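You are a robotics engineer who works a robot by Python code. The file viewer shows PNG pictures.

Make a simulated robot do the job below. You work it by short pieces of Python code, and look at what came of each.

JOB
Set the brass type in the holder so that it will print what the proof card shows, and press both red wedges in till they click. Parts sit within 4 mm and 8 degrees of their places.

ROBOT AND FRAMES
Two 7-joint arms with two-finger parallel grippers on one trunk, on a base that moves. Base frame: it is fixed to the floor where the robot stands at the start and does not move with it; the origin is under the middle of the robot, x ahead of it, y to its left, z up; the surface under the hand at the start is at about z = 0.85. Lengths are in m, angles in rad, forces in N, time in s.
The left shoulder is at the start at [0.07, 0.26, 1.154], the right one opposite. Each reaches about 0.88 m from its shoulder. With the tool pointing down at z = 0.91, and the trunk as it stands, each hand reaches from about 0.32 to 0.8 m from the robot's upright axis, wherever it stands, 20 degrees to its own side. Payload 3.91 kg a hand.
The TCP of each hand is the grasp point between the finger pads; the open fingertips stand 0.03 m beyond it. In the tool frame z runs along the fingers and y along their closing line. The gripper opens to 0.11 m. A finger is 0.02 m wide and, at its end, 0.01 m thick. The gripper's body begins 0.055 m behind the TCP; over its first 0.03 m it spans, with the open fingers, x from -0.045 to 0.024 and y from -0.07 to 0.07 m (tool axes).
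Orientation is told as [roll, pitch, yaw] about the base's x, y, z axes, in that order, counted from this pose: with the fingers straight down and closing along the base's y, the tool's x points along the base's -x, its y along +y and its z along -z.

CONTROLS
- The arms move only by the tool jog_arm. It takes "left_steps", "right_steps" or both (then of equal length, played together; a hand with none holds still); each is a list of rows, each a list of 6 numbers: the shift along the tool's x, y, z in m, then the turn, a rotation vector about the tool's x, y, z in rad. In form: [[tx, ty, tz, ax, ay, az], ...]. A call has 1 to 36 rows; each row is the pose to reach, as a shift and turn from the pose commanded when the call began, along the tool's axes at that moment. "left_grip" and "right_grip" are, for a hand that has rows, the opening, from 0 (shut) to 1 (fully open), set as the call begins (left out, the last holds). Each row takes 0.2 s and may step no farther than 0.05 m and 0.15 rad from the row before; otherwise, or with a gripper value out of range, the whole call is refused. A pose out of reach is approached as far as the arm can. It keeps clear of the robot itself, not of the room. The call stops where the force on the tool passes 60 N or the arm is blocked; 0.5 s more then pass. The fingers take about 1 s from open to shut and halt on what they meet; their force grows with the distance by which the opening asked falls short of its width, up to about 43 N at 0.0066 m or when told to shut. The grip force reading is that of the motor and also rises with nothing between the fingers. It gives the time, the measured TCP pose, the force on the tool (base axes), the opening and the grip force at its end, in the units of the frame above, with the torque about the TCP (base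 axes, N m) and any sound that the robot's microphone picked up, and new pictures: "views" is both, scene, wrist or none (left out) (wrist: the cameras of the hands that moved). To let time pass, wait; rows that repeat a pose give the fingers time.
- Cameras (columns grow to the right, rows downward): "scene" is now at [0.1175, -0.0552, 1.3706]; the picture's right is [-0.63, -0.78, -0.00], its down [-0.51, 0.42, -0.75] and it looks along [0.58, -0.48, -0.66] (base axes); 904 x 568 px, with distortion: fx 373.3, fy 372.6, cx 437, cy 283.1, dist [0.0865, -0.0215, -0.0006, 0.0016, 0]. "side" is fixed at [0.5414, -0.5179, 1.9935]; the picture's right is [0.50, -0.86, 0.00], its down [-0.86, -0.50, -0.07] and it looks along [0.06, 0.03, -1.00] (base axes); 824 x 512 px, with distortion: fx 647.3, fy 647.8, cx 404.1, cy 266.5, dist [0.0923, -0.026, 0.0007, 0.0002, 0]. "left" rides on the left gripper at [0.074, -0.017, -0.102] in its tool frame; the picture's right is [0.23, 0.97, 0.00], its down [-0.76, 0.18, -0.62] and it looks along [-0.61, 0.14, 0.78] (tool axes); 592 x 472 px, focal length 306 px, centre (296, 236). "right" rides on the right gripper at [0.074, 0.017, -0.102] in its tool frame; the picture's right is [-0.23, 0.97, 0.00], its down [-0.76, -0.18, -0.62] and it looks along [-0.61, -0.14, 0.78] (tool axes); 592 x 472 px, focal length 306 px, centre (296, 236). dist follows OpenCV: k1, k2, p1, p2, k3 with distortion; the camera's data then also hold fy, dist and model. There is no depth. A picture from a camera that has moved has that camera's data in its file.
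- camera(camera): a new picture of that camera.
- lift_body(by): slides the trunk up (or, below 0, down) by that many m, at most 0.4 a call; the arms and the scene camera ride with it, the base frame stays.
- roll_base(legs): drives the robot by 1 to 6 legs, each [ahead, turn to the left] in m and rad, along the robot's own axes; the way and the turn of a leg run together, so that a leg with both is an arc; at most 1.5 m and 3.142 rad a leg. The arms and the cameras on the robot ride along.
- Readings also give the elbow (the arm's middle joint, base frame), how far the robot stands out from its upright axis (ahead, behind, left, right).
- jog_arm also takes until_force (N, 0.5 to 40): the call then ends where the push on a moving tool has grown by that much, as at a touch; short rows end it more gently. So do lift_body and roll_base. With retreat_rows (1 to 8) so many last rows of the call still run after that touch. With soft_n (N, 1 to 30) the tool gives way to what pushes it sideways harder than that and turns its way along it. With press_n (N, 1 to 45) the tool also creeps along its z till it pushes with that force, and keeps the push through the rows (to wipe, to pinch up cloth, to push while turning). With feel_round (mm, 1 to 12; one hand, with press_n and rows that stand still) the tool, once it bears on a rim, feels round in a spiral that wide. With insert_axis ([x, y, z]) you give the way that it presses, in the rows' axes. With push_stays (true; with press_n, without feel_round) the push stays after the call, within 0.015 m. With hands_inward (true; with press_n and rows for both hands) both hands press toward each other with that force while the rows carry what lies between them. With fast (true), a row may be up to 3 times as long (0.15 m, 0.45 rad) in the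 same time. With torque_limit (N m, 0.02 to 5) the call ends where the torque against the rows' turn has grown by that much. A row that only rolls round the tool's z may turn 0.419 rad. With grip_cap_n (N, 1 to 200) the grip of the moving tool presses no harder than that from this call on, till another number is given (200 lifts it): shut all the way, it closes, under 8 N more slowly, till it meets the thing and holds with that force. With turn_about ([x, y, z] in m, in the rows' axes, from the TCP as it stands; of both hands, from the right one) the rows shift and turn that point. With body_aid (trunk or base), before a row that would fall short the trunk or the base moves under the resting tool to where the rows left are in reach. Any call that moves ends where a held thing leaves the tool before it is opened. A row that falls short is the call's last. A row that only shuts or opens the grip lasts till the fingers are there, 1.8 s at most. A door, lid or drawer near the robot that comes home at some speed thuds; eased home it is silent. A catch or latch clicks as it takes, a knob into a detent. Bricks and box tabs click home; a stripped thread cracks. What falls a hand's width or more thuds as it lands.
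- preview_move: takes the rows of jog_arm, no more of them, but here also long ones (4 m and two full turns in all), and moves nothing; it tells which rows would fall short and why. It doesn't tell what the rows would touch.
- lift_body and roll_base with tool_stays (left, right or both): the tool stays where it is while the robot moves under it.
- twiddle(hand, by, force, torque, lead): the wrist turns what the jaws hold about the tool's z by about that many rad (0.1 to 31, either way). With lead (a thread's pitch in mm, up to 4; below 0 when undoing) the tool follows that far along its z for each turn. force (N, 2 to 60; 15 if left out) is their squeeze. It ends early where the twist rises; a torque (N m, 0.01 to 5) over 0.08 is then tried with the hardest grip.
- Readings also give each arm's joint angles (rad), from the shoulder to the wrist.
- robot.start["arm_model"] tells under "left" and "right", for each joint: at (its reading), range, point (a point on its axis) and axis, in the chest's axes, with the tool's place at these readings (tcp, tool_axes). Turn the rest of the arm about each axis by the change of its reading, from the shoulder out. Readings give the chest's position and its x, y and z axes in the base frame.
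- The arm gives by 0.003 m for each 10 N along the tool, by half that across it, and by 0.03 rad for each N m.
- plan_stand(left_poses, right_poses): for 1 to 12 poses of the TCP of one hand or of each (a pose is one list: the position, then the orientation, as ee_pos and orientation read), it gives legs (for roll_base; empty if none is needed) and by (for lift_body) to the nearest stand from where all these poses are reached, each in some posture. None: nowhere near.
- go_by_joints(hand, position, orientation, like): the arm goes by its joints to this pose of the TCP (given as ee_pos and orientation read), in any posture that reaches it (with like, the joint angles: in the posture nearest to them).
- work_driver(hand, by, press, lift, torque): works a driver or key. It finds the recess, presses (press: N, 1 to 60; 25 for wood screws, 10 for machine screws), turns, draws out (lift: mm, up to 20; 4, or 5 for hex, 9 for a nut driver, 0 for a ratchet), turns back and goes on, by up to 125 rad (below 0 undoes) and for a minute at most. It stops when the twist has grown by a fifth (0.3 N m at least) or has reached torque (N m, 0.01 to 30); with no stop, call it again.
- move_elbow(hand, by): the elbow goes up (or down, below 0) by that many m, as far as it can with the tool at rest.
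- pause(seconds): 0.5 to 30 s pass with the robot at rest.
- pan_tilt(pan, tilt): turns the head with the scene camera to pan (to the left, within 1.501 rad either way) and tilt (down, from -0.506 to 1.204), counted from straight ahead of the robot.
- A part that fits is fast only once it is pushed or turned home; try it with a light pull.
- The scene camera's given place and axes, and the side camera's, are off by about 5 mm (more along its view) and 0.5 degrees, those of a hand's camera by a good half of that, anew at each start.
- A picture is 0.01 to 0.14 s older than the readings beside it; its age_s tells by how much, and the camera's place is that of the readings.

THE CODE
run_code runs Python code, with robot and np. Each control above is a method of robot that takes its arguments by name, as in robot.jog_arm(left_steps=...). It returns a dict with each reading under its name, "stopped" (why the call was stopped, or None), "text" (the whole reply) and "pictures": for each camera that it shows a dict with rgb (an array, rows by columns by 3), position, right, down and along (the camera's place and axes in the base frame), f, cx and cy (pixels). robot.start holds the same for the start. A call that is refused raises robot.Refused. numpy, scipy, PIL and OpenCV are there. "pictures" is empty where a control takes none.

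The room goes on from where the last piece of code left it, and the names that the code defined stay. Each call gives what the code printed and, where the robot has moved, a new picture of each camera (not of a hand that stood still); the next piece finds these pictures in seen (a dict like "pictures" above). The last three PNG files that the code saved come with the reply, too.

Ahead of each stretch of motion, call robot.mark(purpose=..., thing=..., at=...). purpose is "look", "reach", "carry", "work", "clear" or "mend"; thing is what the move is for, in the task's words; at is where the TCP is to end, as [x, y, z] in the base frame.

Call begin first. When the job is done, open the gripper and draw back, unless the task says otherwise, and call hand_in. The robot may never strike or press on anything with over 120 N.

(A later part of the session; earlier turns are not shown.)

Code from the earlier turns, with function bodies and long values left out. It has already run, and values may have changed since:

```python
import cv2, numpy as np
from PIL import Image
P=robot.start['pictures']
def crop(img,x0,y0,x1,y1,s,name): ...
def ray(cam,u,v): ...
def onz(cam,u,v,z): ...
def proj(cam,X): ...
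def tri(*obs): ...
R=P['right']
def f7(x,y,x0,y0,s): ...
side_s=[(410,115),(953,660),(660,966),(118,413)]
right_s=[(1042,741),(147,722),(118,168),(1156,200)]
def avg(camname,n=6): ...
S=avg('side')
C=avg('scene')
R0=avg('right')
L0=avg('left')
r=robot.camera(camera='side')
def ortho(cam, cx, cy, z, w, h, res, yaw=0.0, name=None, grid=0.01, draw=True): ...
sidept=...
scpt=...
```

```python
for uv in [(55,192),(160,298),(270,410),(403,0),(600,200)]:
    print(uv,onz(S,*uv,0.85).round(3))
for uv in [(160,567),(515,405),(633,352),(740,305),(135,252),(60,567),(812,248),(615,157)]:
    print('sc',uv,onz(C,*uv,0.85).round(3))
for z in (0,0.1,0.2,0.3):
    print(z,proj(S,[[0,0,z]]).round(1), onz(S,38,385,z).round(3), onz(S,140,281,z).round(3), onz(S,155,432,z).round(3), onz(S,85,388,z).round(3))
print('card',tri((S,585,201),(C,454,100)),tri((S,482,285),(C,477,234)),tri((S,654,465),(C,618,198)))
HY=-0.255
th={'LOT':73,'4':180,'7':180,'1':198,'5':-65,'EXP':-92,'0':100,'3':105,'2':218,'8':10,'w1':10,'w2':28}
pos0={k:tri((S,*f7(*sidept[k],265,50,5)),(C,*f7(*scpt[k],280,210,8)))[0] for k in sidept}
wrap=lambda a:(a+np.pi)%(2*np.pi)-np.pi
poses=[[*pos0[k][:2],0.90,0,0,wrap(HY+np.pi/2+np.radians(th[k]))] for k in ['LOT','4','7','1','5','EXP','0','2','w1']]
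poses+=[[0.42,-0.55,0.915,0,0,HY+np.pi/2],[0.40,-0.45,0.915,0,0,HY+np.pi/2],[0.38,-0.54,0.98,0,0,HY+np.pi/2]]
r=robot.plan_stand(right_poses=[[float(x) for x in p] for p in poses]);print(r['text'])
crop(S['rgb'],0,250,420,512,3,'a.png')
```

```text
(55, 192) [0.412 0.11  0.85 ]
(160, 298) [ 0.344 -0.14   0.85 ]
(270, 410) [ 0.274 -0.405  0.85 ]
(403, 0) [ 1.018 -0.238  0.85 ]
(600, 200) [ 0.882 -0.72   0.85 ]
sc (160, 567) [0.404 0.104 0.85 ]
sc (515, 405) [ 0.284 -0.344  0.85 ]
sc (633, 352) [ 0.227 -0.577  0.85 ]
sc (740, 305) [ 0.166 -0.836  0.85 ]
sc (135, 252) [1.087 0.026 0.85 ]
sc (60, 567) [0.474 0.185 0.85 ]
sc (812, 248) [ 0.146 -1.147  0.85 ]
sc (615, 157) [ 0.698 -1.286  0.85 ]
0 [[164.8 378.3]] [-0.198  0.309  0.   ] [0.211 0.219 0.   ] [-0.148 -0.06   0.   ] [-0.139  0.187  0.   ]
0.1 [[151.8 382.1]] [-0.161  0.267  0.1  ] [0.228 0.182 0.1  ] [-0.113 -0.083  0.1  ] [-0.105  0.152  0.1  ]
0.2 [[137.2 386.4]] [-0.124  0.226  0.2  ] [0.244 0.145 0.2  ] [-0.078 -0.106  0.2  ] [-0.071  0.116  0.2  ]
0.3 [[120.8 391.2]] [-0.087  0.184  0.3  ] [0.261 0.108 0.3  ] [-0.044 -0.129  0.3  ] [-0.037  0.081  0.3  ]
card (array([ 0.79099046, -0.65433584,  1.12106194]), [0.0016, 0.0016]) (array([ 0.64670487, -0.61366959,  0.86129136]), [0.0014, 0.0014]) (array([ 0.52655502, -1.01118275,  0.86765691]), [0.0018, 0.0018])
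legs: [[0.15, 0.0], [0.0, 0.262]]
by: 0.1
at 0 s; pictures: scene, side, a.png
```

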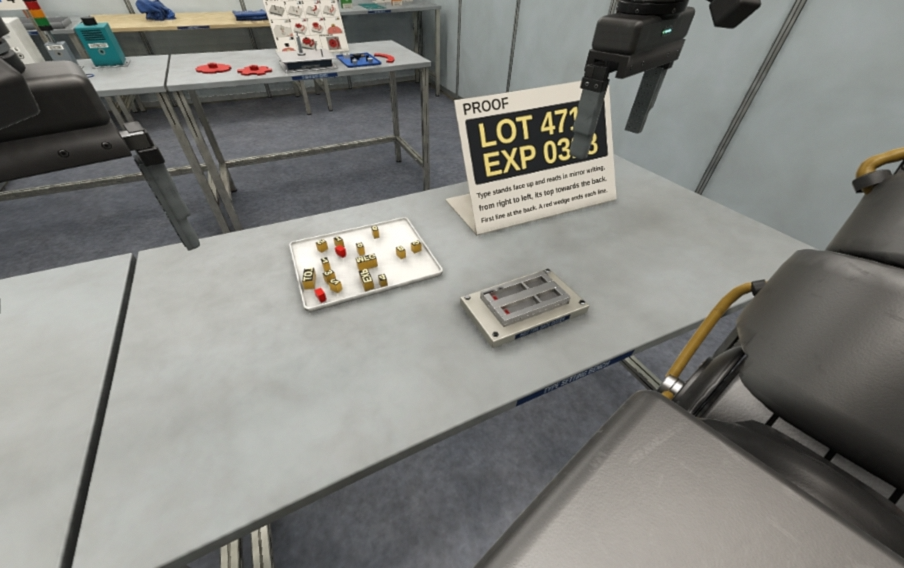

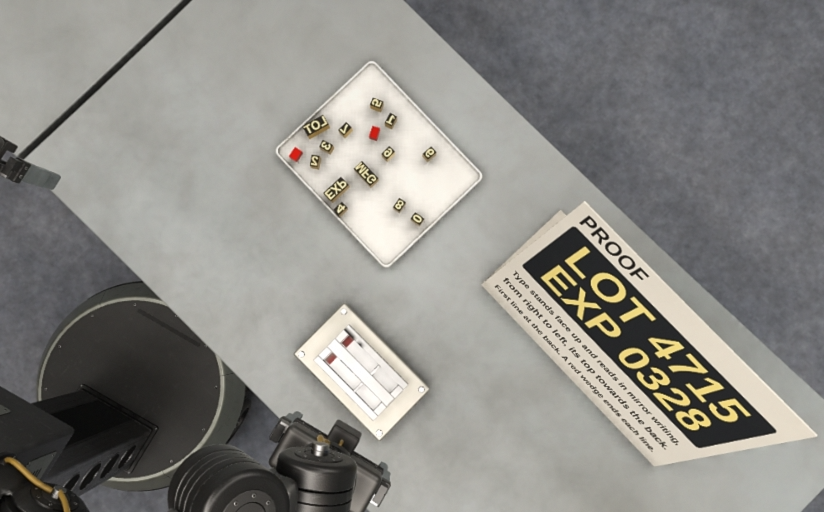

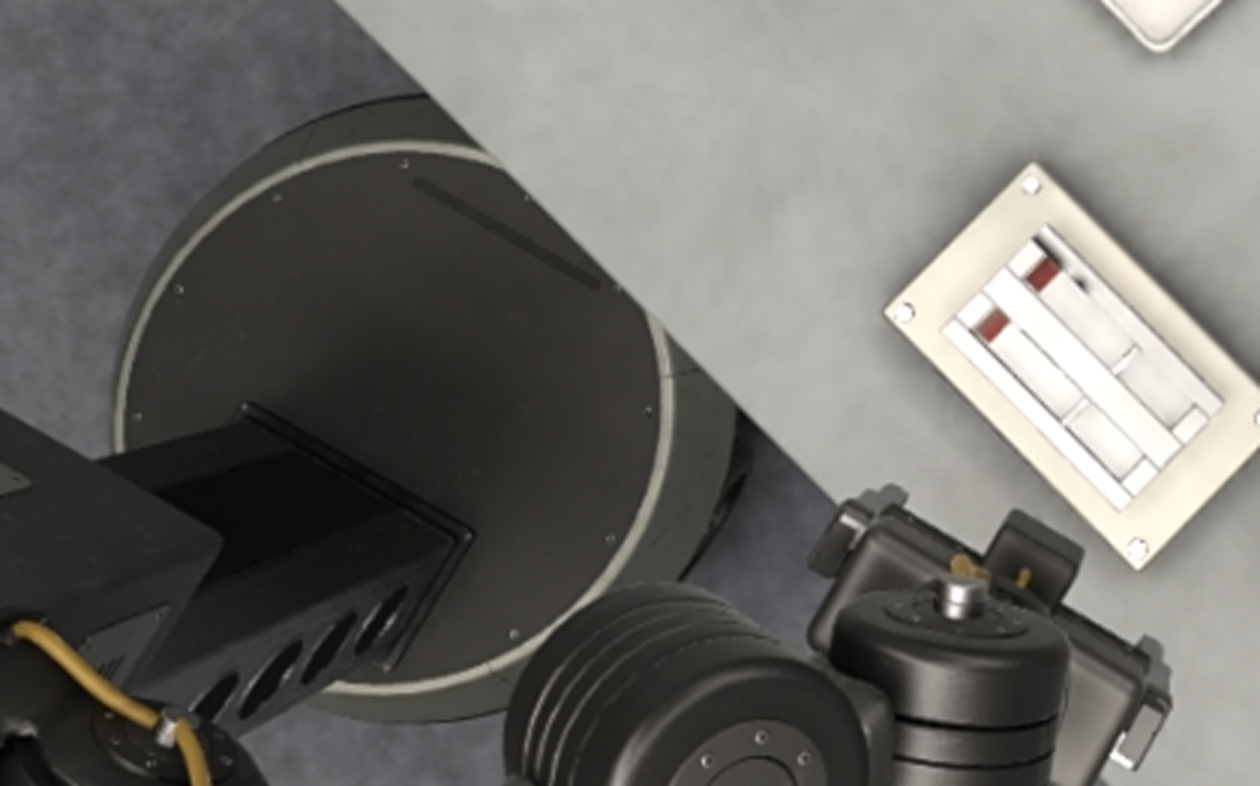

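```python
from scipy.spatial.transform import Rotation as Rot
from scipy.optimize import least_squares, minimize
AM=robot.start['arm_model']['right']
q_at=np.array(AM['at']);rng=np.array(AM['range']);pts=np.array(AM['point']);axs=np.array(AM['axis'])
axs=axs/np.linalg.norm(axs,axis=1)[:,None]
def rotv(a,t):
    K=np.array([[0,-a[2],a[1]],[a[2],0,-a[0]],[-a[1],a[0],0]]);return np.eye(3)+np.sin(t)*K+(1-np.cos(t))*K@K
def fk(q,allp=False):
    Rm=np.eye(3);t=np.zeros(3);ps=[];as_=[]
    for i in range(7):
        ps.append(Rm@pts[i]+t);as_.append(Rm@axs[i])
        Ri=rotv(axs[i],q[i]-q_at[i]);ti=pts[i]-Ri@pts[i]
        t=Rm@ti+t;Rm=Rm@Ri
    p=Rm@np.array(AM['tcp'])+t;Rt=Rm@np.array(AM['tool_axes']).T
    return (p,Rt,np.array(ps),np.array(as_)) if allp else (p,Rt)
R_DOWN=np.diag([-1.,1,-1])
def Rtool(rpy): return Rot.from_euler('xyz',rpy).as_matrix()@R_DOWN
mid=rng.mean(1);half=(rng[:,1]-rng[:,0])/2
def ik(p,Rt,q0,it=60,free7=True):
    q=q0.copy()
    for k in range(it):
        pc,Rc,ps,a=fk(q,True)
        e=np.r_[p-pc,0.3*Rot.from_matrix(Rt@Rc.T).as_rotvec()]
        J=np.vstack([np.cross(a,pc-ps).T,0.3*a.T])
        Jp=J.T@np.linalg.inv(J@J.T+1e-5*np.eye(6))
        g=-((q-mid)/half)**5; g[6]=0
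        dq=Jp@e+(np.eye(7)-Jp@J)@g*(0.3 if k<it-8 else 0)
        dq*=min(1,0.3/ (np.abs(dq).max()+1e-9))
        q=q+dq;q[:6]=np.clip(q[:6],rng[:6,0],rng[:6,1])
    return q,np.linalg.norm(e)
print('leg azimuth',[onz(C,*uv,0.80).round(3) for uv in [(272,530),(250,535),(230,545)]])
def evalstand(x,y,h,dz,verbose=True):
    Rb=rotv([0,0,1],h);o=np.array([x,y,1.154+dz]);out=[]
    T=[(k,[*pos0[k][:2],0.90],HY+np.pi/2) for k in ['LOT','4','5','1','2','EXP','0']]+[('hR',[0.42,-0.55,0.915],HY+np.pi/2),('hL',[0.40,-0.45,0.915],HY+np.pi/2),('hLup',[0.40,-0.45,0.98],HY+np.pi/2)]
    for k,p,yaw in T:
        q,e=ik(Rb.T@(np.array(p)-o),Rb.T@Rtool([0,0,yaw]),q_at)
        el=Rb@fk(q,True)[2][3]+o
        m=(half-np.abs(q-mid))[:6]
        out.append(m.min() if e<1e-3 else -e)
        if verbose: print(k,q.round(2),round(e,4),'marg',m.min().round(2),m.argmin(),'elbow',el.round(2))
    return min(out)
for st in [(0.15,0,0,0),(0.15,0,0,0.1),(0.15,0,0.262,0.1),(0.15,0,0.13,0.15)]:
    print(st);evalstand(*st)
```

```text
leg azimuth [array([0.382, 0.005, 0.8  ]), array([0.395, 0.028, 0.8  ]), array([0.4 , 0.05, 0.8 ])]
(0.15, 0, 0, 0)
LOT [-1.15  2.57  0.93  1.56 -1.05  0.33  1.42] 0.1094 marg 0.0 0 elbow [ 0.53 -0.45  1.27]
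4 [-1.    2.5   0.63  1.97 -0.88  0.21  1.44] 0.0 marg 0.07 1 elbow [ 0.5  -0.47  1.3 ]
5 [-1.15  2.57  0.69  1.14 -0.93  0.59  1.16] 0.1642 marg 0.0 0 elbow [ 0.53 -0.45  1.27]
1 [-1.15  2.57  0.65  1.15 -0.92  0.59  1.11] 0.1285 marg 0.0 0 elbow [ 0.53 -0.45  1.27]
2 [-1.15  2.57  0.9   1.79 -1.04  0.25  1.5 ] 0.0382 marg 0.0 0 elbow [ 0.53 -0.45  1.27]
EXP [-1.05  2.57  0.69  1.89 -0.9   0.25  1.45] 0.0001 marg 0.0 1 elbow [ 0.52 -0.45  1.3 ]
0 [-0.99  2.43  0.44  1.61 -0.83  0.4   1.06] 0.0 marg 0.14 1 elbow [ 0.48 -0.5   1.29]
hR [ 0.06  2.07 -0.55  2.25 -0.9   0.11  0.82] 0.0 marg 0.26 3 elbow [ 0.24 -0.6   1.32]
hL [-0.2   2.13 -0.26  2.51 -0.86 -0.07  1.22] 0.0335 marg 0.0 3 elbow [ 0.29 -0.59  1.34]
hLup [ 0.06  2.21 -0.25  2.51 -0.93  0.19  1.24] 0.0418 marg 0.0 3 elbow [ 0.24 -0.57  1.38]
(0.15, 0, 0, 0.1)
LOT [-1.15  2.57  0.75  1.55 -0.8   0.23  1.48] 0.1768 marg 0.0 0 elbow [ 0.53 -0.45  1.37]
4 [-1.15  2.57  0.49  1.89 -0.66  0.07  1.44] 0.0293 marg 0.0 0 elbow [ 0.53 -0.45  1.36]
5 [-1.15  2.57  0.58  1.16 -0.68  0.51  1.28] 0.222 marg 0.0 0 elbow [ 0.53 -0.45  1.36]
1 [-1.15  2.57  0.53  1.17 -0.66  0.52  1.24] 0.1925 marg 0.0 0 elbow [ 0.53 -0.45  1.36]
2 [-1.15  2.57  0.7   1.75 -0.78  0.13  1.52] 0.1152 marg 0.0 0 elbow [ 0.53 -0.45  1.37]
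EXP [-1.15  2.57  0.58  1.81 -0.71  0.11  1.45] 0.0603 marg 0.0 0 elbow [ 0.53 -0.45  1.36]
0 [-1.15  2.49  0.34  1.54 -0.58  0.32  1.13] 0.0315 marg 0.0 0 elbow [ 0.51 -0.48  1.35]
hR [-0.16  1.84 -0.5   2.15 -0.87 -0.11  0.75] 0.0 marg 0.36 3 elbow [ 0.26 -0.63  1.33]
hL [-0.7   1.95 -0.05  2.45 -0.8  -0.35  1.12] 0.0 marg 0.06 3 elbow [ 0.33 -0.61  1.34]
hLup [-0.36  2.06 -0.22  2.51 -0.83 -0.19  1.19] 0.0173 marg 0.0 3 elbow [ 0.31 -0.6   1.41]
(0.15, 0, 0.262, 0.1)
LOT [-1.15  2.57  0.45  1.76 -0.63  0.16  1.6 ] 0.0294 marg 0.0 0 elbow [ 0.63 -0.34  1.36]
4 [-1.02  2.24  0.23  2.09 -0.64 -0.08  1.43] 0.0 marg 0.14 0 elbow [ 0.57 -0.46  1.36]
5 [-1.15  2.57  0.32  1.37 -0.54  0.44  1.39] 0.0676 marg 0.0 0 elbow [ 0.63 -0.34  1.36]
1 [-1.15  2.5   0.29  1.4  -0.53  0.42  1.33] 0.0491 marg 0.0 0 elbow [ 0.63 -0.37  1.35]
2 [-1.15  2.44  0.43  1.97 -0.67  0.01  1.6 ] 0.0 marg 0.0 0 elbow [ 0.62 -0.39  1.35]
EXP [-1.07  2.32  0.3   2.03 -0.64 -0.03  1.48] 0.0 marg 0.08 0 elbow [ 0.59 -0.43  1.35]
0 [-0.93  2.1   0.09  1.73 -0.64  0.18  1.05] 0.0 marg 0.22 0 elbow [ 0.54 -0.5   1.34]
hR [ 0.45  2.05 -1.52  2.19 -0.5  -0.11  0.6 ] 0.0 marg 0.33 3 elbow [ 0.32 -0.59  1.39]
hL [ 0.27  1.97 -1.36  2.49 -0.52 -0.43  0.85] 0.0 marg 0.02 3 elbow [ 0.35 -0.59  1.37]
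hLup [ 0.36  2.17 -1.26  2.51 -0.64 -0.26  0.92] 0.0427 marg 0.0 3 elbow [ 0.31 -0.57  1.43]
(0.15, 0, 0.13, 0.15)
LOT [-1.15  2.57  0.55  1.61 -0.62  0.16  1.55] 0.1539 marg 0.0 0 elbow [ 0.58 -0.4   1.41]
4 [-1.15  2.5   0.28  1.93 -0.47 -0.05  1.45] 0.0541 marg 0.0 0 elbow [ 0.57 -0.43  1.4 ]
5 [-1.15  2.57  0.42  1.23 -0.51  0.45  1.37] 0.1926 marg 0.0 0 elbow [ 0.58 -0.4   1.41]
1 [-1.15  2.57  0.37  1.25 -0.48  0.45  1.34] 0.1703 marg 0.0 0 elbow [ 0.58 -0.4   1.41]
2 [-1.15  2.57  0.47  1.8  -0.57  0.04  1.58] 0.1062 marg 0.0 0 elbow [ 0.58 -0.4   1.41]
EXP [-1.15  2.57  0.32  1.86 -0.47  0.01  1.5 ] 0.0684 marg 0.0 0 elbow [ 0.58 -0.41  1.41]
0 [-1.15  2.37  0.17  1.59 -0.41  0.23  1.16] 0.051 marg 0.0 0 elbow [ 0.55 -0.47  1.39]
hR [ 0.21  1.82 -1.15  2.1  -0.63 -0.19  0.64] 0.0 marg 0.41 3 elbow [ 0.3  -0.62  1.37]
hL [ 0.06  1.69 -0.91  2.39 -0.83 -0.48  0.95] 0.0 marg 0.12 3 elbow [ 0.32 -0.62  1.33]
hLup [-0.06  1.92 -0.75  2.51 -0.76 -0.37  1.04] 0.0009 marg 0.0 3 elbow [ 0.33 -0.6   1.41]
at 0 s; pictures: none, as the robot has not moved
```

```python
import time
def ik(p,Rt,q0):
    lo=rng[:,0].copy();hi=rng[:,1].copy();lo[6]=-9;hi[6]=9
    def f(q):
        pc,Rc=fk(q)
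        return np.r_[100*(p-pc),30*Rot.from_matrix(Rt@Rc.T).as_rotvec(),0.15*(((q-mid)/half)[:6])**5]
    def jac(q):
        pc,Rc,ps,a=fk(q,True)
        D=np.zeros((6,7));D[range(6),range(6)]=0.75*(((q-mid)/half)[:6])**4/half[:6]
        return np.vstack([-100*np.cross(a,pc-ps).T,-30*a.T,D])
    s=least_squares(f,np.clip(q0,lo+1e-3,hi-1e-3),jac,bounds=(lo,hi),max_nfev=150)
    return s.x,np.linalg.norm(s.fun[:6])/100
t0=time.time()
for st in [(0.15,0,0,0),(0.15,0,0,0.1),(0.15,0,0.262,0.1),(0.15,0,0.1,0.15),(0.15,0,0.15,0.2)]:
    print(st);evalstand(*st)
print(time.time()-t0)
```

```text
(0.15, 0, 0, 0)
LOT [-1.15  2.57  0.94  1.76 -0.99  0.24  1.43] 0.0653 marg 0.0 0 elbow [ 0.53 -0.45  1.27]
4 [-1.03  2.46  0.71  1.97 -0.96  0.2   1.43] 0.0 marg 0.1 1 elbow [ 0.5  -0.48  1.29]
5 [-1.15  2.57  0.82  1.48 -0.92  0.34  1.19] 0.0832 marg 0.0 0 elbow [ 0.53 -0.45  1.27]
1 [-1.15  2.57  0.77  1.43 -0.93  0.38  1.13] 0.0629 marg 0.0 0 elbow [ 0.53 -0.45  1.27]
2 [-1.15  2.57  0.92  1.85 -1.04  0.22  1.48] 0.0229 marg 0.0 0 elbow [ 0.53 -0.45  1.27]
EXP [-1.09  2.53  0.79  1.88 -0.99  0.23  1.43] 0.0 marg 0.04 1 elbow [ 0.52 -0.46  1.28]
0 [-1.01  2.4   0.5   1.6  -0.89  0.38  1.03] 0.0 marg 0.14 0 elbow [ 0.48 -0.5   1.29]
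hR [ 0.07  2.06 -0.55  2.25 -0.92  0.11  0.82] 0.0 marg 0.26 3 elbow [ 0.23 -0.6   1.32]
hL [-0.5   2.57 -0.6   2.51 -0.12 -0.08  1.04] 0.0111 marg 0.0 3 elbow [ 0.39 -0.48  1.41]
hLup [-0.17  2.57 -0.53  2.51 -0.39  0.18  1.09] 0.0154 marg 0.0 3 elbow [ 0.3  -0.48  1.45]
(0.15, 0, 0, 0.1)
LOT [-1.15  2.57  0.67  1.83 -0.68  0.14  1.44] 0.1084 marg 0.0 0 elbow [ 0.53 -0.45  1.37]
4 [-1.15  2.57  0.45  1.92 -0.62  0.07  1.43] 0.0148 marg 0.0 0 elbow [ 0.53 -0.45  1.36]
5 [-1.15  2.57  0.58  1.59 -0.62  0.26  1.28] 0.124 marg 0.0 0 elbow [ 0.53 -0.45  1.36]
1 [-1.15  2.57  0.52  1.56 -0.6   0.29  1.25] 0.105 marg 0.0 0 elbow [ 0.53 -0.45  1.36]
2 [-1.15  2.57  0.62  1.91 -0.68  0.09  1.48] 0.0702 marg 0.0 0 elbow [ 0.53 -0.45  1.36]
EXP [-1.15  2.57  0.51  1.89 -0.65  0.1   1.43] 0.0344 marg 0.0 0 elbow [ 0.53 -0.45  1.36]
0 [-1.15  2.57  0.18  1.57 -0.41  0.34  1.21] 0.0056 marg 0.0 0 elbow [ 0.52 -0.46  1.36]
hR [-0.2   1.86 -0.48  2.15 -0.84 -0.11  0.75] 0.0 marg 0.36 3 elbow [ 0.27 -0.63  1.34]
hL [-0.71  2.   -0.1   2.45 -0.73 -0.36  1.11] 0.0 marg 0.06 3 elbow [ 0.34 -0.61  1.35]
hLup [-0.64  2.52 -0.57  2.51 -0.07 -0.22  1.03] 0.0038 marg 0.0 3 elbow [ 0.42 -0.49  1.48]
(0.15, 0, 0.262, 0.1)
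LOT [-1.15  2.57  0.39  1.8  -0.58  0.16  1.61] 0.0117 marg 0.0 0 elbow [ 0.63 -0.34  1.36]
4 [-1.01  2.26  0.2   2.09 -0.61 -0.08  1.43] 0.0 marg 0.14 0 elbow [ 0.58 -0.45  1.36]
5 [-1.15  2.57  0.21  1.5  -0.43  0.39  1.45] 0.0274 marg 0.0 1 elbow [ 0.63 -0.35  1.36]
1 [-1.15  2.57  0.1   1.48 -0.33  0.42  1.44] 0.0147 marg 0.0 0 elbow [ 0.63 -0.35  1.36]
2 [-1.15  2.44  0.43  1.97 -0.67  0.01  1.6 ] 0.0 marg 0.0 0 elbow [ 0.62 -0.39  1.35]
EXP [-1.06  2.33  0.28  2.03 -0.62 -0.03  1.48] 0.0 marg 0.09 0 elbow [ 0.59 -0.43  1.36]
0 [-0.93  2.12  0.06  1.74 -0.6   0.18  1.07] 0.0 marg 0.23 0 elbow [ 0.54 -0.5   1.35]
hR [ 0.36  2.05 -1.49  2.19 -0.44 -0.1   0.61] 0.0 marg 0.33 3 elbow [ 0.33 -0.58  1.39]
hL [-0.2   2.04 -1.16  2.49 -0.18 -0.44  0.78] 0.0 marg 0.03 3 elbow [ 0.41 -0.56  1.39]
hLup [-0.26  2.3  -1.23  2.51 -0.   -0.22  0.74] 0.0168 marg 0.0 3 elbow [ 0.43 -0.51  1.47]
(0.15, 0, 0.1, 0.15)
LOT [-1.15  2.57  0.47  1.84 -0.53  0.1   1.5 ] 0.1017 marg 0.0 0 elbow [ 0.57 -0.41  1.41]
4 [-1.15  2.57  0.18  1.96 -0.36 -0.02  1.46] 0.0275 marg 0.0 0 elbow [ 0.57 -0.42  1.41]
5 [-1.15  2.57  0.37  1.6  -0.46  0.25  1.37] 0.1153 marg 0.0 0 elbow [ 0.57 -0.42  1.41]
1 [-1.15  2.57  0.3   1.58 -0.42  0.27  1.35] 0.0993 marg 0.0 0 elbow [ 0.57 -0.42  1.41]
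2 [-1.15  2.57  0.4   1.93 -0.5   0.04  1.52] 0.07 marg 0.0 0 elbow [ 0.57 -0.42  1.41]
EXP [-1.15  2.57  0.26  1.93 -0.42  0.02  1.48] 0.0414 marg 0.0 0 elbow [ 0.57 -0.42  1.41]
0 [-1.15  2.49 -0.01  1.66 -0.23  0.23  1.26] 0.0255 marg 0.0 0 elbow [ 0.55 -0.45  1.4 ]
hR [ 0.17  1.79 -1.04  2.09 -0.7  -0.19  0.65] 0.0 marg 0.42 3 elbow [ 0.29 -0.62  1.36]
hL [-0.29  1.68 -0.52  2.38 -0.88 -0.47  0.98] 0.0 marg 0.13 3 elbow [ 0.32 -0.62  1.32]
hLup [-0.44  2.07 -0.57  2.5  -0.49 -0.38  1.02] 0.0 marg 0.01 3 elbow [ 0.37 -0.58  1.44]
(0.15, 0, 0.15, 0.2)
LOT [-1.15  2.57  0.33  1.86 -0.4   0.06  1.52] 0.1228 marg 0.0 0 elbow [ 0.59 -0.4   1.46]
4 [-1.15  2.57  0.02  1.98 -0.21 -0.06  1.46] 0.0646 marg 0.0 0 elbow [ 0.59 -0.4   1.46]
5 [-1.15  2.57  0.23  1.64 -0.33  0.21  1.42] 0.1353 marg 0.0 0 elbow [ 0.59 -0.4   1.46]
1 [-1.15  2.57  0.16  1.62 -0.29  0.22  1.41] 0.1221 marg 0.0 0 elbow [ 0.59 -0.4   1.46]
2 [-1.15  2.57  0.24  1.95 -0.36 -0.01  1.53] 0.0965 marg 0.0 0 elbow [ 0.59 -0.4   1.46]
EXP [-1.15  2.57  0.11  1.95 -0.27 -0.02  1.48] 0.0743 marg 0.0 0 elbow [ 0.59 -0.4   1.46]
0 [-1.15  2.36 -0.01  1.71 -0.24  0.13  1.19] 0.0601 marg 0.0 0 elbow [ 0.55 -0.47  1.43]
hR [ 0.07  1.72 -1.14  2.   -0.51 -0.23  0.6 ] 0.0 marg 0.51 3 elbow [ 0.32 -0.62  1.39]
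hL [ 0.07  1.6  -1.06  2.27 -0.7  -0.54  0.83] 0.0 marg 0.24 3 elbow [ 0.33 -0.62  1.34]
hLup [-0.29  1.83 -0.73  2.42 -0.6  -0.47  0.94] 0.0 marg 0.09 3 elbow [ 0.36 -0.61  1.42]
0.7290515899658203
at 0 s; pictures: none, as the robot has not moved
```

```python
def evalstand(x,y,h,dz,q0,verbose=True):
    Rb=rotv([0,0,1],h);o=np.array([x,y,1.154+dz]);out=[]
    T=[(k,[*pos0[k][:2],0.90],HY+np.pi/2) for k in ['5','LOT','0','4']]+[('hLup',[0.40,-0.45,0.97],HY+np.pi/2),('hL',[0.40,-0.45,0.915],HY+np.pi/2),('hR',[0.42,-0.55,0.915],HY+np.pi/2)]
    q=np.array(q0,float)
    for k,p,yaw in T:
        q,e=ik(Rb.T@(np.array(p)-o),Rb.T@Rtool([0,0,yaw]),q)
        el=Rb@fk(q,True)[2][3]+o
        m=(half-np.abs(q-mid))[:6]
        out.append(m.min() if e<1e-3 else -e)
        if verbose: print(k,q.round(2),round(e,4),'marg',m.min().round(2),m.argmin(),'elbow',el.round(2))
    return min(out)
qB=[1.8,0.7,-2.0,1.6,-1.0,0.4,1.2]
for st in [(0.15,0,0,0),(0.15,0,0,0.1),(0.15,0,0.262,0.1)]:
    print(st);evalstand(*st,qB)
res=[]
for x in (0.09,0.12,0.15,0.18):
  for y in (-0.03,0,0.03):
    for h in (-0.13,0,0.13,0.26,0.4):
        for dz in (0,0.05,0.1,0.15,0.2):
            res.append((round(evalstand(x,y,h,dz,qB,False),3),x,y,h,dz))
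res.sort(reverse=True)
for r_ in res[:40]:print(r_)
```

```text
(0.15, 0, 0, 0)
5 [ 1.77  0.27 -2.23  0.87 -1.21  0.53  0.89] 0.0 marg 0.25 4 elbow [ 0.59 -0.34  1.21]
LOT [ 1.87  0.38 -2.12  1.49 -1.15  0.31  1.36] 0.0 marg 0.31 4 elbow [ 0.57 -0.38  1.24]
0 [ 1.94  0.87 -2.2   1.54 -1.24  0.24  0.89] 0.0 marg 0.23 4 elbow [ 0.47 -0.53  1.23]
4 [ 1.96  0.77 -2.15  1.95 -1.19  0.14  1.38] 0.0 marg 0.27 4 elbow [ 0.49 -0.51  1.25]
hLup [ 2.71  1.3  -2.57  2.51 -1.47  0.31  1.34] 0.0422 marg 0.0 3 elbow [ 0.29 -0.62  1.25]
hL [ 2.54  1.43 -2.57  2.51 -1.47  0.09  1.28] 0.0285 marg 0.0 4 elbow [ 0.28 -0.63  1.2 ]
hR [ 2.45  1.47 -2.57  2.16 -1.47  0.01  0.91] 0.0653 marg 0.0 4 elbow [ 0.28 -0.63  1.18]
(0.15, 0, 0, 0.1)
5 [ 1.55  0.24 -2.12  0.68 -1.18  0.41  0.79] 0.0 marg 0.29 4 elbow [ 0.59 -0.32  1.23]
LOT [ 1.63  0.38 -2.05  1.38 -1.13  0.14  1.27] 0.0 marg 0.34 4 elbow [ 0.58 -0.37  1.26]
0 [ 1.63  0.88 -2.04  1.44 -1.16  0.09  0.83] 0.0 marg 0.31 4 elbow [ 0.48 -0.53  1.26]
4 [ 1.65  0.78 -2.05  1.84 -1.15 -0.05  1.29] 0.0 marg 0.32 4 elbow [ 0.51 -0.51  1.26]
hLup [ 2.42  1.52 -2.57  2.51 -1.45 -0.08  1.22] 0.0125 marg 0.0 2 elbow [ 0.26 -0.64  1.26]
hL [ 1.53  1.51 -1.92  2.47 -1.33 -0.3   1.18] 0.0 marg 0.04 3 elbow [ 0.27 -0.64  1.24]
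hR [-0.2   1.86 -0.48  2.15 -0.84 -0.11  0.75] 0.0 marg 0.36 3 elbow [ 0.27 -0.63  1.34]
(0.15, 0, 0.262, 0.1)
5 [ 1.61  0.77 -2.04  1.22 -1.16  0.18  1.  ] 0.0 marg 0.31 4 elbow [ 0.63 -0.39  1.25]
LOT [ 1.65  0.8  -2.04  1.7  -1.15  0.    1.4 ] 0.0 marg 0.32 4 elbow [ 0.62 -0.4   1.26]
0 [ 1.62  1.34 -1.97  1.66 -1.22 -0.02  0.83] 0.0 marg 0.25 4 elbow [ 0.49 -0.55  1.25]
4 [ 1.65  1.21 -2.04  2.07 -1.21 -0.16  1.34] 0.0 marg 0.26 4 elbow [ 0.53 -0.52  1.25]
hLup [-0.28  2.26 -1.21  2.51 -0.   -0.26  0.74] 0.014 marg 0.0 3 elbow [ 0.43 -0.51  1.46]
hL [-0.2   2.04 -1.16  2.49 -0.18 -0.44  0.78] 0.0 marg 0.03 3 elbow [ 0.41 -0.56  1.39]
hR [ 0.36  2.05 -1.49  2.19 -0.44 -0.1   0.61] 0.0 marg 0.33 3 elbow [ 0.33 -0.58  1.39]
(np.float64(0.273), 0.09, 0.03, 0.4, 0.2)
(np.float64(0.236), 0.12, 0.03, 0.4, 0.2)
(np.float64(0.223), 0.12, 0.03, 0.26, 0.2)
(np.float64(0.206), 0.15, 0.03, 0.4, 0.2)
(np.float64(0.201), 0.09, 0, 0.26, 0.2)
(np.float64(0.199), 0.09, 0, 0.4, 0.2)
(np.float64(0.19), 0.09, 0.03, 0.4, 0.15)
(np.float64(0.187), 0.15, 0.03, 0.13, 0.2)
(np.float64(0.185), 0.18, 0.03, 0.4, 0.2)
(np.float64(0.185), 0.09, 0.03, 0.26, 0.15)
(np.float64(0.183), 0.15, 0.03, 0.26, 0.2)
(np.float64(0.173), 0.09, 0.03, 0.26, 0.2)
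(np.float64(0.168), 0.12, 0, 0.13, 0.2)
(np.float64(0.163), 0.18, 0.03, 0, 0.2)
(np.float64(0.16), 0.12, 0, 0.4, 0.2)
(np.float64(0.152), 0.18, 0.03, 0.26, 0.2)
(np.float64(0.151), 0.12, 0.03, 0.4, 0.15)
(np.float64(0.151), 0.12, 0, 0.26, 0.2)
(np.float64(0.149), 0.12, 0.03, 0.13, 0.2)
(np.float64(0.148), 0.12, 0.03, 0.13, 0.15)
(np.float64(0.146), 0.18, 0.03, 0.13, 0.2)
(np.float64(0.135), 0.12, 0.03, 0.26, 0.15)
(np.float64(0.135), 0.09, -0.03, 0.26, 0.2)
(np.float64(0.13), 0.09, -0.03, 0.4, 0.2)
(np.float64(0.128), 0.15, 0, 0.4, 0.2)
(np.float64(0.126), 0.09, 0.03, 0.4, 0.1)
(np.float64(0.124), 0.15, 0.03, 0, 0.15)
(np.float64(0.12), 0.09, 0.03, 0.26, 0.1)
(np.float64(0.119), 0.15, 0.03, 0.4, 0.15)
(np.float64(0.115), 0.15, 0, 0.13, 0.2)
(np.float64(0.115), 0.15, 0, 0, 0.2)
(np.float64(0.111), 0.09, 0, 0.4, 0.15)
(np.float64(0.111), 0.09, 0, 0.26, 0.15)
(np.float64(0.11), 0.15, 0, 0.26, 0.2)
(np.float64(0.105), 0.18, 0.03, -0.13, 0.15)
(np.float64(0.105), 0.18, 0, 0.4, 0.2)
(np.float64(0.098), 0.12, -0.03, 0.13, 0.2)
(np.float64(0.096), 0.15, 0.03, 0.13, 0.15)
(np.float64(0.095), 0.18, 0.03, 0.4, 0.15)
(np.float64(0.094), 0.15, 0.03, 0.26, 0.15)
at 0 s; pictures: none, as the robot has not moved
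```

```python
rng0=rng.copy()
rng=rng0.copy();rng[1,0]=1.6;mid=rng.mean(1);half=(rng[:,1]-rng[:,0])/2
res=[]
for d in (0.0,0.04,0.08,0.12):
    for h in (0.4,0.55,0.7,0.85,1.0):
        x=d*np.sin(h)/h;y=d*(1-np.cos(h))/h
        for dz in (-0.05,0,0.05,0.1,0.15,0.2):
            res.append((round(float(evalstand(x,y,h,dz,q_at,False)),3),d,h,dz))
res.sort(reverse=True)
for r_ in res[:25]:print(r_)
print([r_ for r_ in res if r_[3]==0][:10])
for d,h,dz in [(0.08,0.7,0),(0.08,0.7,0.1),(0.08,0.85,0.0),(0.08,0.85,0.1)]:
    print(d,h,dz);evalstand(d*np.sin(h)/h,d*(1-np.cos(h))/h,h,dz,q_at)
print(onz(L0,560,310,0.87),onz(L0,515,245,0.87))
```

```text
(0.167, 0.04, 0.7, 0.05)
(0.149, 0.08, 0.7, 0.05)
(0.149, 0.08, 0.7, 0)
(0.143, 0.08, 0.7, 0.1)
(0.136, 0.0, 0.85, 0.05)
(0.136, 0.0, 0.85, 0)
(0.13, 0.12, 0.7, 0.05)
(0.13, 0.12, 0.7, 0)
(0.129, 0.0, 0.85, -0.05)
(0.124, 0.12, 0.7, 0.1)
(0.123, 0.08, 0.55, 0.05)
(0.118, 0.04, 0.85, 0.05)
(0.117, 0.04, 0.85, 0)
(0.116, 0.12, 0.7, -0.05)
(0.112, 0.12, 0.55, 0.05)
(0.112, 0.04, 0.85, -0.05)
(0.1, 0.12, 0.55, 0.1)
(0.1, 0.04, 0.55, 0)
(0.098, 0.08, 0.85, 0.05)
(0.098, 0.08, 0.85, 0)
(0.097, 0.0, 0.55, -0.05)
(0.085, 0.0, 1.0, 0.05)
(0.085, 0.0, 1.0, 0)
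(0.06, 0.04, 0.55, -0.05)
(0.049, 0.08, 0.4, -0.05)
[(0.149, 0.08, 0.7, 0), (0.136, 0.0, 0.85, 0), (0.13, 0.12, 0.7, 0), (0.117, 0.04, 0.85, 0), (0.1, 0.04, 0.55, 0), (0.098, 0.08, 0.85, 0), (0.085, 0.0, 1.0, 0), (0.048, 0.08, 0.4, 0), (0.028, 0.08, 0.55, 0), (0.023, 0.0, 0.7, 0)]
0.08 0.7 0
5 [-0.58  2.06 -0.23  1.36 -0.77  0.56  1.08] 0.0 marg 0.46 1 elbow [ 0.6  -0.31  1.28]
LOT [-0.35  2.1  -0.32  1.85 -0.77  0.3   1.37] 0.0 marg 0.47 1 elbow [ 0.58 -0.32  1.32]
0 [ 0.16  2.11 -1.23  1.62 -0.52  0.49  0.89] 0.0 marg 0.46 1 elbow [ 0.5  -0.4   1.32]
4 [ 0.24  2.16 -1.05  2.08 -0.67  0.19  1.16] 0.0 marg 0.41 1 elbow [ 0.48 -0.4   1.34]
hLup [-0.15  2.41 -2.2   2.31  0.55  0.25  0.57] 0.0 marg 0.15 1 elbow [ 0.49 -0.32  1.42]
hL [ 0.19  2.4  -2.12  2.3   0.19  0.09  0.57] 0.0 marg 0.17 1 elbow [ 0.42 -0.38  1.41]
hR [ 0.48  2.42 -2.12  1.94 -0.09  0.36  0.52] 0.0 marg 0.15 1 elbow [ 0.36 -0.42  1.38]
0.08 0.7 0.1
5 [-0.96  2.02 -0.1   1.3  -0.51  0.5   1.2 ] 0.0 marg 0.19 0 elbow [ 0.63 -0.29  1.32]
LOT [-0.71  1.91 -0.04  1.75 -0.76  0.13  1.31] 0.0 marg 0.31 1 elbow [ 0.61 -0.33  1.33]
0 [ 0.03  1.91 -1.24  1.53 -0.37  0.38  0.93] 0.0 marg 0.31 1 elbow [ 0.54 -0.4   1.35]
4 [ 0.14  1.93 -1.11  1.97 -0.57  0.02  1.13] 0.0 marg 0.33 1 elbow [ 0.53 -0.41  1.36]
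hLup [ 0.55  2.4  -2.11  2.27 -0.15 -0.01  0.56] 0.0 marg 0.17 1 elbow [ 0.36 -0.43  1.47]
hL [ 0.97  2.41 -2.17  2.2  -0.49 -0.12  0.52] 0.0 marg 0.16 1 elbow [ 0.3  -0.48  1.39]
hR [ 1.09  2.42 -2.15  1.83 -0.62  0.15  0.33] 0.0 marg 0.14 1 elbow [ 0.28 -0.49  1.36]
0.08 0.85 0.0
5 [-0.16  2.01 -0.77  1.4  -0.69  0.57  1.06] 0.0 marg 0.41 1 elbow [ 0.61 -0.29  1.29]
LOT [-0.01  2.12 -0.84  1.89 -0.63  0.31  1.33] 0.0 marg 0.44 1 elbow [ 0.58 -0.29  1.33]
0 [ 0.61  2.16 -1.62  1.54 -0.67  0.5   0.72] 0.0 marg 0.41 1 elbow [ 0.49 -0.39  1.3 ]
4 [ 0.54  2.25 -1.45  2.05 -0.65  0.21  1.04] 0.0 marg 0.31 1 elbow [ 0.48 -0.37  1.34]
hLup [ 0.18  2.46 -2.46  2.19  0.4   0.32  0.53] 0.0 marg 0.11 2 elbow [ 0.45 -0.31  1.43]
hL [ 0.41  2.45 -2.42  2.18  0.18  0.18  0.51] 0.0 marg 0.11 1 elbow [ 0.42 -0.36  1.4 ]
hR [ 0.62  2.47 -2.41  1.81 -0.02  0.45  0.48] 0.0 marg 0.1 1 elbow [ 0.38 -0.39  1.37]
0.08 0.85 0.1
5 [-0.39  1.81 -0.56  1.29 -0.67  0.45  1.02] 0.0 marg 0.21 1 elbow [ 0.63 -0.29  1.31]
LOT [-0.08  1.88 -0.8   1.78 -0.66  0.14  1.27] 0.0 marg 0.28 1 elbow [ 0.61 -0.31  1.34]
0 [-0.22  1.91 -1.62  1.47  0.29  0.43  1.21] 0.0 marg 0.31 1 elbow [ 0.6  -0.31  1.35]
4 [-0.08  2.04 -1.44  1.96 -0.04  0.08  1.16] 0.0 marg 0.44 1 elbow [ 0.59 -0.31  1.4 ]
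hLup [-0.57  1.72 -2.35  2.12  1.32 -0.    0.65] 0.0 marg 0.12 1 elbow [ 0.6  -0.34  1.3 ]
hL [-0.56  1.66 -2.19  2.06  1.2  -0.11  0.7 ] 0.0 marg 0.06 1 elbow [ 0.59 -0.35  1.27]
hR [-0.28  1.6  -2.57  1.68  1.23 -0.01  1.01] 0.0203 marg 0.0 1 elbow [ 0.58 -0.36  1.26]
[0.79912935 0.70130057 0.87      ] [0.6525508 0.4718056 0.87     ]
at 0 s; pictures: none, as the robot has not moved
```

```python
rng=rng0.copy();mid=rng.mean(1);half=(rng[:,1]-rng[:,0])/2
views=[]
def addview(cam,r,tag):
    v=dict(cam);v['tcp']=np.array(r['right_ee_pos']);v['rpy']=np.array(r['right_orientation']);v['tag']=tag;v['grip']=r['right_grip_width']
    views.append(v);return v
addview(R0,robot.start,'start')
robot.mark(purpose='reach',thing='brass type LOT',at=[0.739,-0.223,0.90])
r=robot.roll_base(legs=[[0.08,0.68]])
print(r['text'])
last=r
```

```text
t: 2.4
left_ee_pos: [0.4295, 0.3111, 1.21]
left_orientation: [0.001, 0.001, 0.679]
left_ft_force: [0.2, 0.0, -0.8]
left_moment: [0.03, -0.02, -0.01]
left_grip_width: 0.1097
left_grasp_force: 0.1
left_joint angles: [2.656, -0.093, -2.185, 1.534, -0.838, 1.103, -3.005]
left_elbow: [0.1505, 0.3452, 1.4773]
right_ee_pos: [0.6814, -0.1666, 1.2083]
right_orientation: [0.003, 0.0, 0.679]
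right_ft_force: [0.8, -0.1, 0.5]
right_moment: [0.01, 0.03, 0.0]
right_grip_width: 0.1098
right_grasp_force: 0.0
right_joint angles: [0.009, 2.539, -0.042, 1.791, -1.241, 0.93, 1.93]
right_elbow: [0.4476, -0.2827, 1.4663]
trunk travel left (down, up): [-0.664, 0.276]
robot x, y, heading: [0.0738, 0.023, 0.677]
stands out: [0.502, 0.284, 0.323, 0.601]
chest position: [0.0756, 0.0251, 1.1543]
chest axes: [[0.7786, 0.6275, 0.0006], [-0.6275, 0.7786, 0.0009], [0.0001, -0.0011, 1.0]]
head pan, tilt: [-0.684, 0.719]
at 2 s; pictures: scene, right, left, side
```

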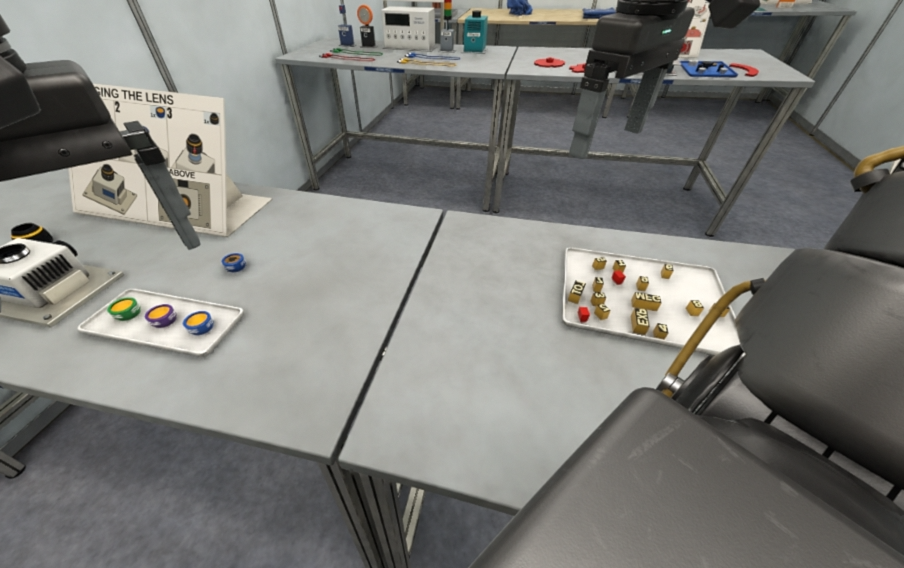

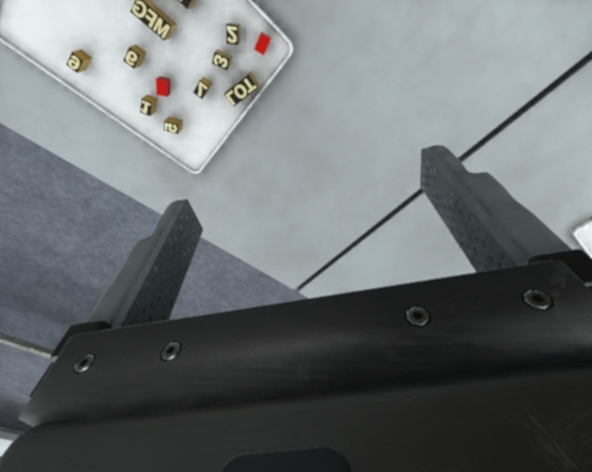

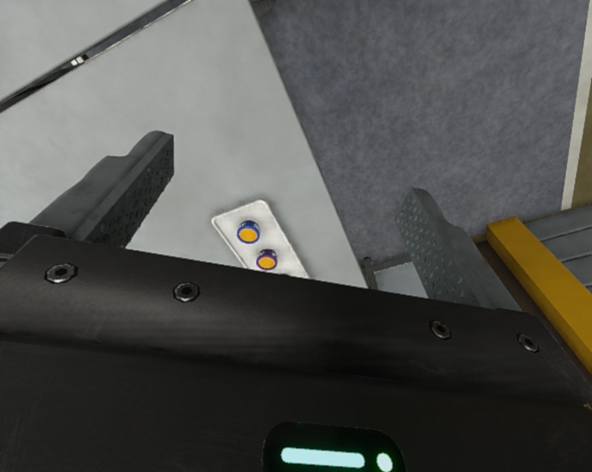

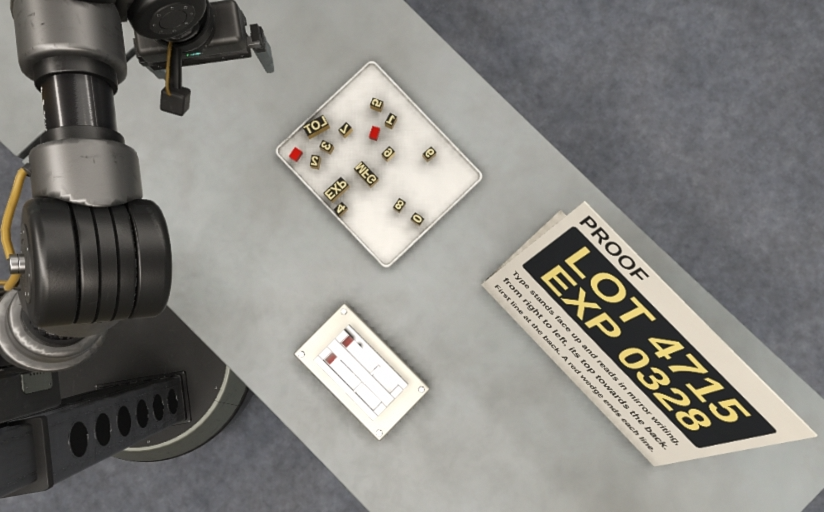

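```python
addview(avg('right',4),last,'rolled')
S1=avg('side',6)
def cur():
    return np.array(last['right_ee_pos'],float),Rtool(last['right_orientation'])
state={'yaw':0.679}
def curyaw():
    y=last['right_orientation'][2]
    state['yaw']=state['yaw']+wrap(y-state['yaw']); return state['yaw']
def torows(poses):
    p0,R0_=cur();rows=[]
    for p,Rm in poses:
        rows.append([float(x) for x in np.r_[R0_.T@(np.array(p)-p0),Rot.from_matrix(R0_.T@Rm).as_rotvec()]])
    return rows
def pathposes(way,step=0.04,astep=0.14,blend=0.0,nmin=1,ease=True):
    # way: list of (xyz, yaw) ; corners rounded by blend (fraction), sampled evenly with easing at both ends
    p0,_=cur();rp=np.array(last['right_orientation'][:2])
    W=[np.r_[p0,curyaw()]]+[np.r_[np.array(p,float),y] for p,y in way]
    D=[W[0]]
    for i in range(1,len(W)-1):
        a,b,c=W[i-1],W[i],W[i+1]
        la=np.linalg.norm((b-a)[:3]);lc=np.linalg.norm((c-b)[:3])
        fa=min(0.5,blend/max(la,1e-6));fc=min(0.5,blend/max(lc,1e-6))
        A=b+(a-b)*fa;Cc=b+(c-b)*fc
        for t in np.linspace(0,1,12): D.append((1-t)**2*A+2*t*(1-t)*b+t*t*Cc)
    D.append(W[-1]);D=np.array(D)
    d=np.diff(D,axis=0);cost=np.maximum(np.linalg.norm(d[:,:3],axis=1)/step,np.abs(d[:,3])/astep)+1e-9
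    s=np.r_[0,np.cumsum(cost)];T=s[-1]
    if ease and T>2:
        n=int(np.ceil(T-1));w=np.r_[0.5,np.ones(n),0.5]
    else:
        w=np.ones(max(nmin,int(np.ceil(T))))
    ss=np.cumsum(w)/w.sum()*T
    out=[]
    for u in ss:
        v=np.array([np.interp(u,s,D[:,k]) for k in range(4)])
        out.append((v[:3],Rtool([*(rp*(1-u/T)),v[3]])))
    return out,W[-1][3]
def brief(r):
    print('t',r['t'],'stop',r['stopped'],'pos',np.round(r['right_ee_pos'],4),'rpy',np.round(r['right_orientation'],3),'F',r['right_ft_force'],'M',r['right_moment'],'w',r['right_grip_width'],'gf',r['right_grasp_force'],'q',np.round(r['right_joint angles'],2),'chest',r['chest position'][2])
    known=set(robot.start.keys())
    ex={k:v for k,v in r.items() if k not in known}
    if ex: print('   EXTRA',ex)
def go(way,grip=None,hold=0,kw={},**k):
    global last
    poses,yaw=pathposes(way,**k);rows=torows(poses);rows+= [rows[-1]]*hold
    a=dict(right_steps=rows,**kw)
    if grip is not None:a['right_grip']=float(grip/0.11)
    last=robot.jog_arm(**a)
    if not last['stopped']: state['yaw']=yaw
    curyaw();brief(last);return last
PY=HY+np.pi/2
yL=PY+np.radians(73)
pv=[([0.739,-0.223,0.96],yL),([0.739,-0.223,0.90],yL),([0.739,-0.223,0.96],yL),([0.42,-0.55,0.96],PY),([0.42,-0.55,0.915],PY),([0.40,-0.45,0.97],PY),([0.636,-0.334,0.96],PY+3.1),([0.814,-0.331,0.90],PY+3.45),([0.42,-0.5,0.96],PY+0.4),([0.827,-0.295,0.90],PY-1.13),([0.661,-0.31,0.90],PY-1.6)]
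r=robot.preview_move(right_steps=torows([(p,Rtool([0,0,y])) for p,y in pv]));print(r['text'])
```

```text
right hand would fall short: row 7, 8, 9 (row 7: joint 2, 7 at its end (1 is at the shoulder); short by 0.102 m and 1.239 rad; another posture of the arm reaches the last pose; with body_aid the robot looks for a place from which the rows are in reach)
at 2 s; pictures: scene, side
```

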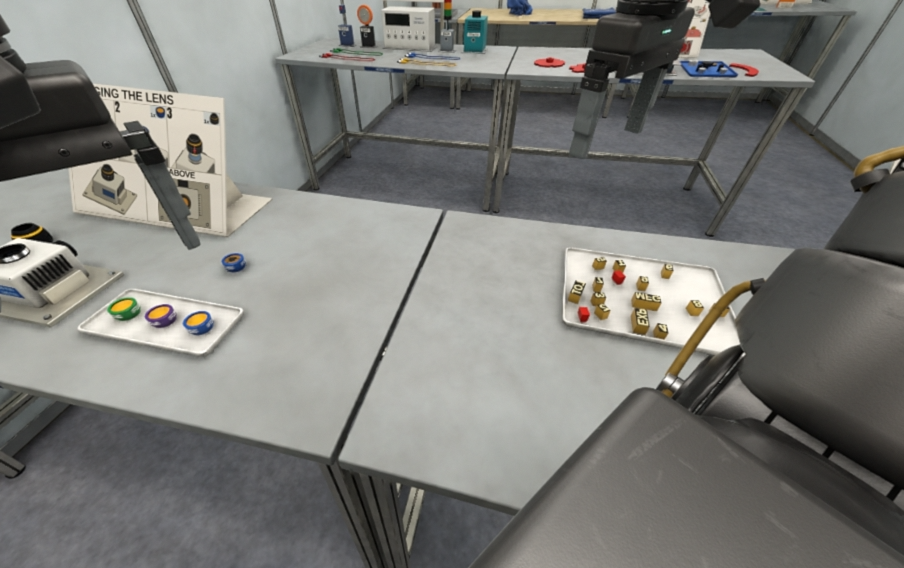

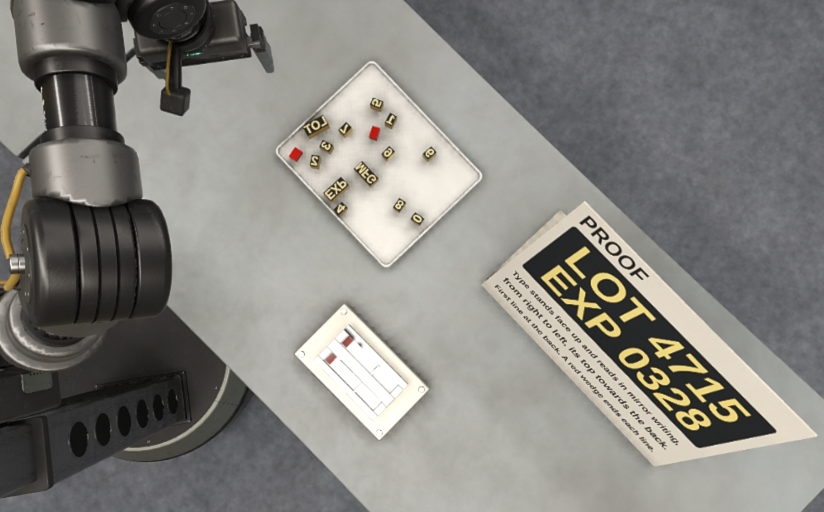

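```python
def torows(poses):
    p0,R0_=cur();rows=[];prev=np.zeros(3)
    for p,Rm in poses:
        v=Rot.from_matrix(R0_.T@Rm).as_rotvec();n=np.linalg.norm(v)
        if n>1e-6:
            v2=v*(1-2*np.pi/n)
            if np.linalg.norm(v2-prev)<np.linalg.norm(v-prev): v=v2
        prev=v
        rows.append([float(x) for x in np.r_[R0_.T@(np.array(p)-p0),v]])
    return rows
r=robot.preview_move(right_steps=torows([(p,Rtool([0,0,y])) for p,y in pv[:9]]));print(r['text'])
r=robot.preview_move(right_steps=torows([(p,Rtool([0,0,y])) for p,y in pv[:6]+pv[9:]+[([0.38,-0.53,0.915],PY)]]));print(r['text'])
```

```text
every row is in reach
every row is in reach
at 2 s; pictures: scene, side
```

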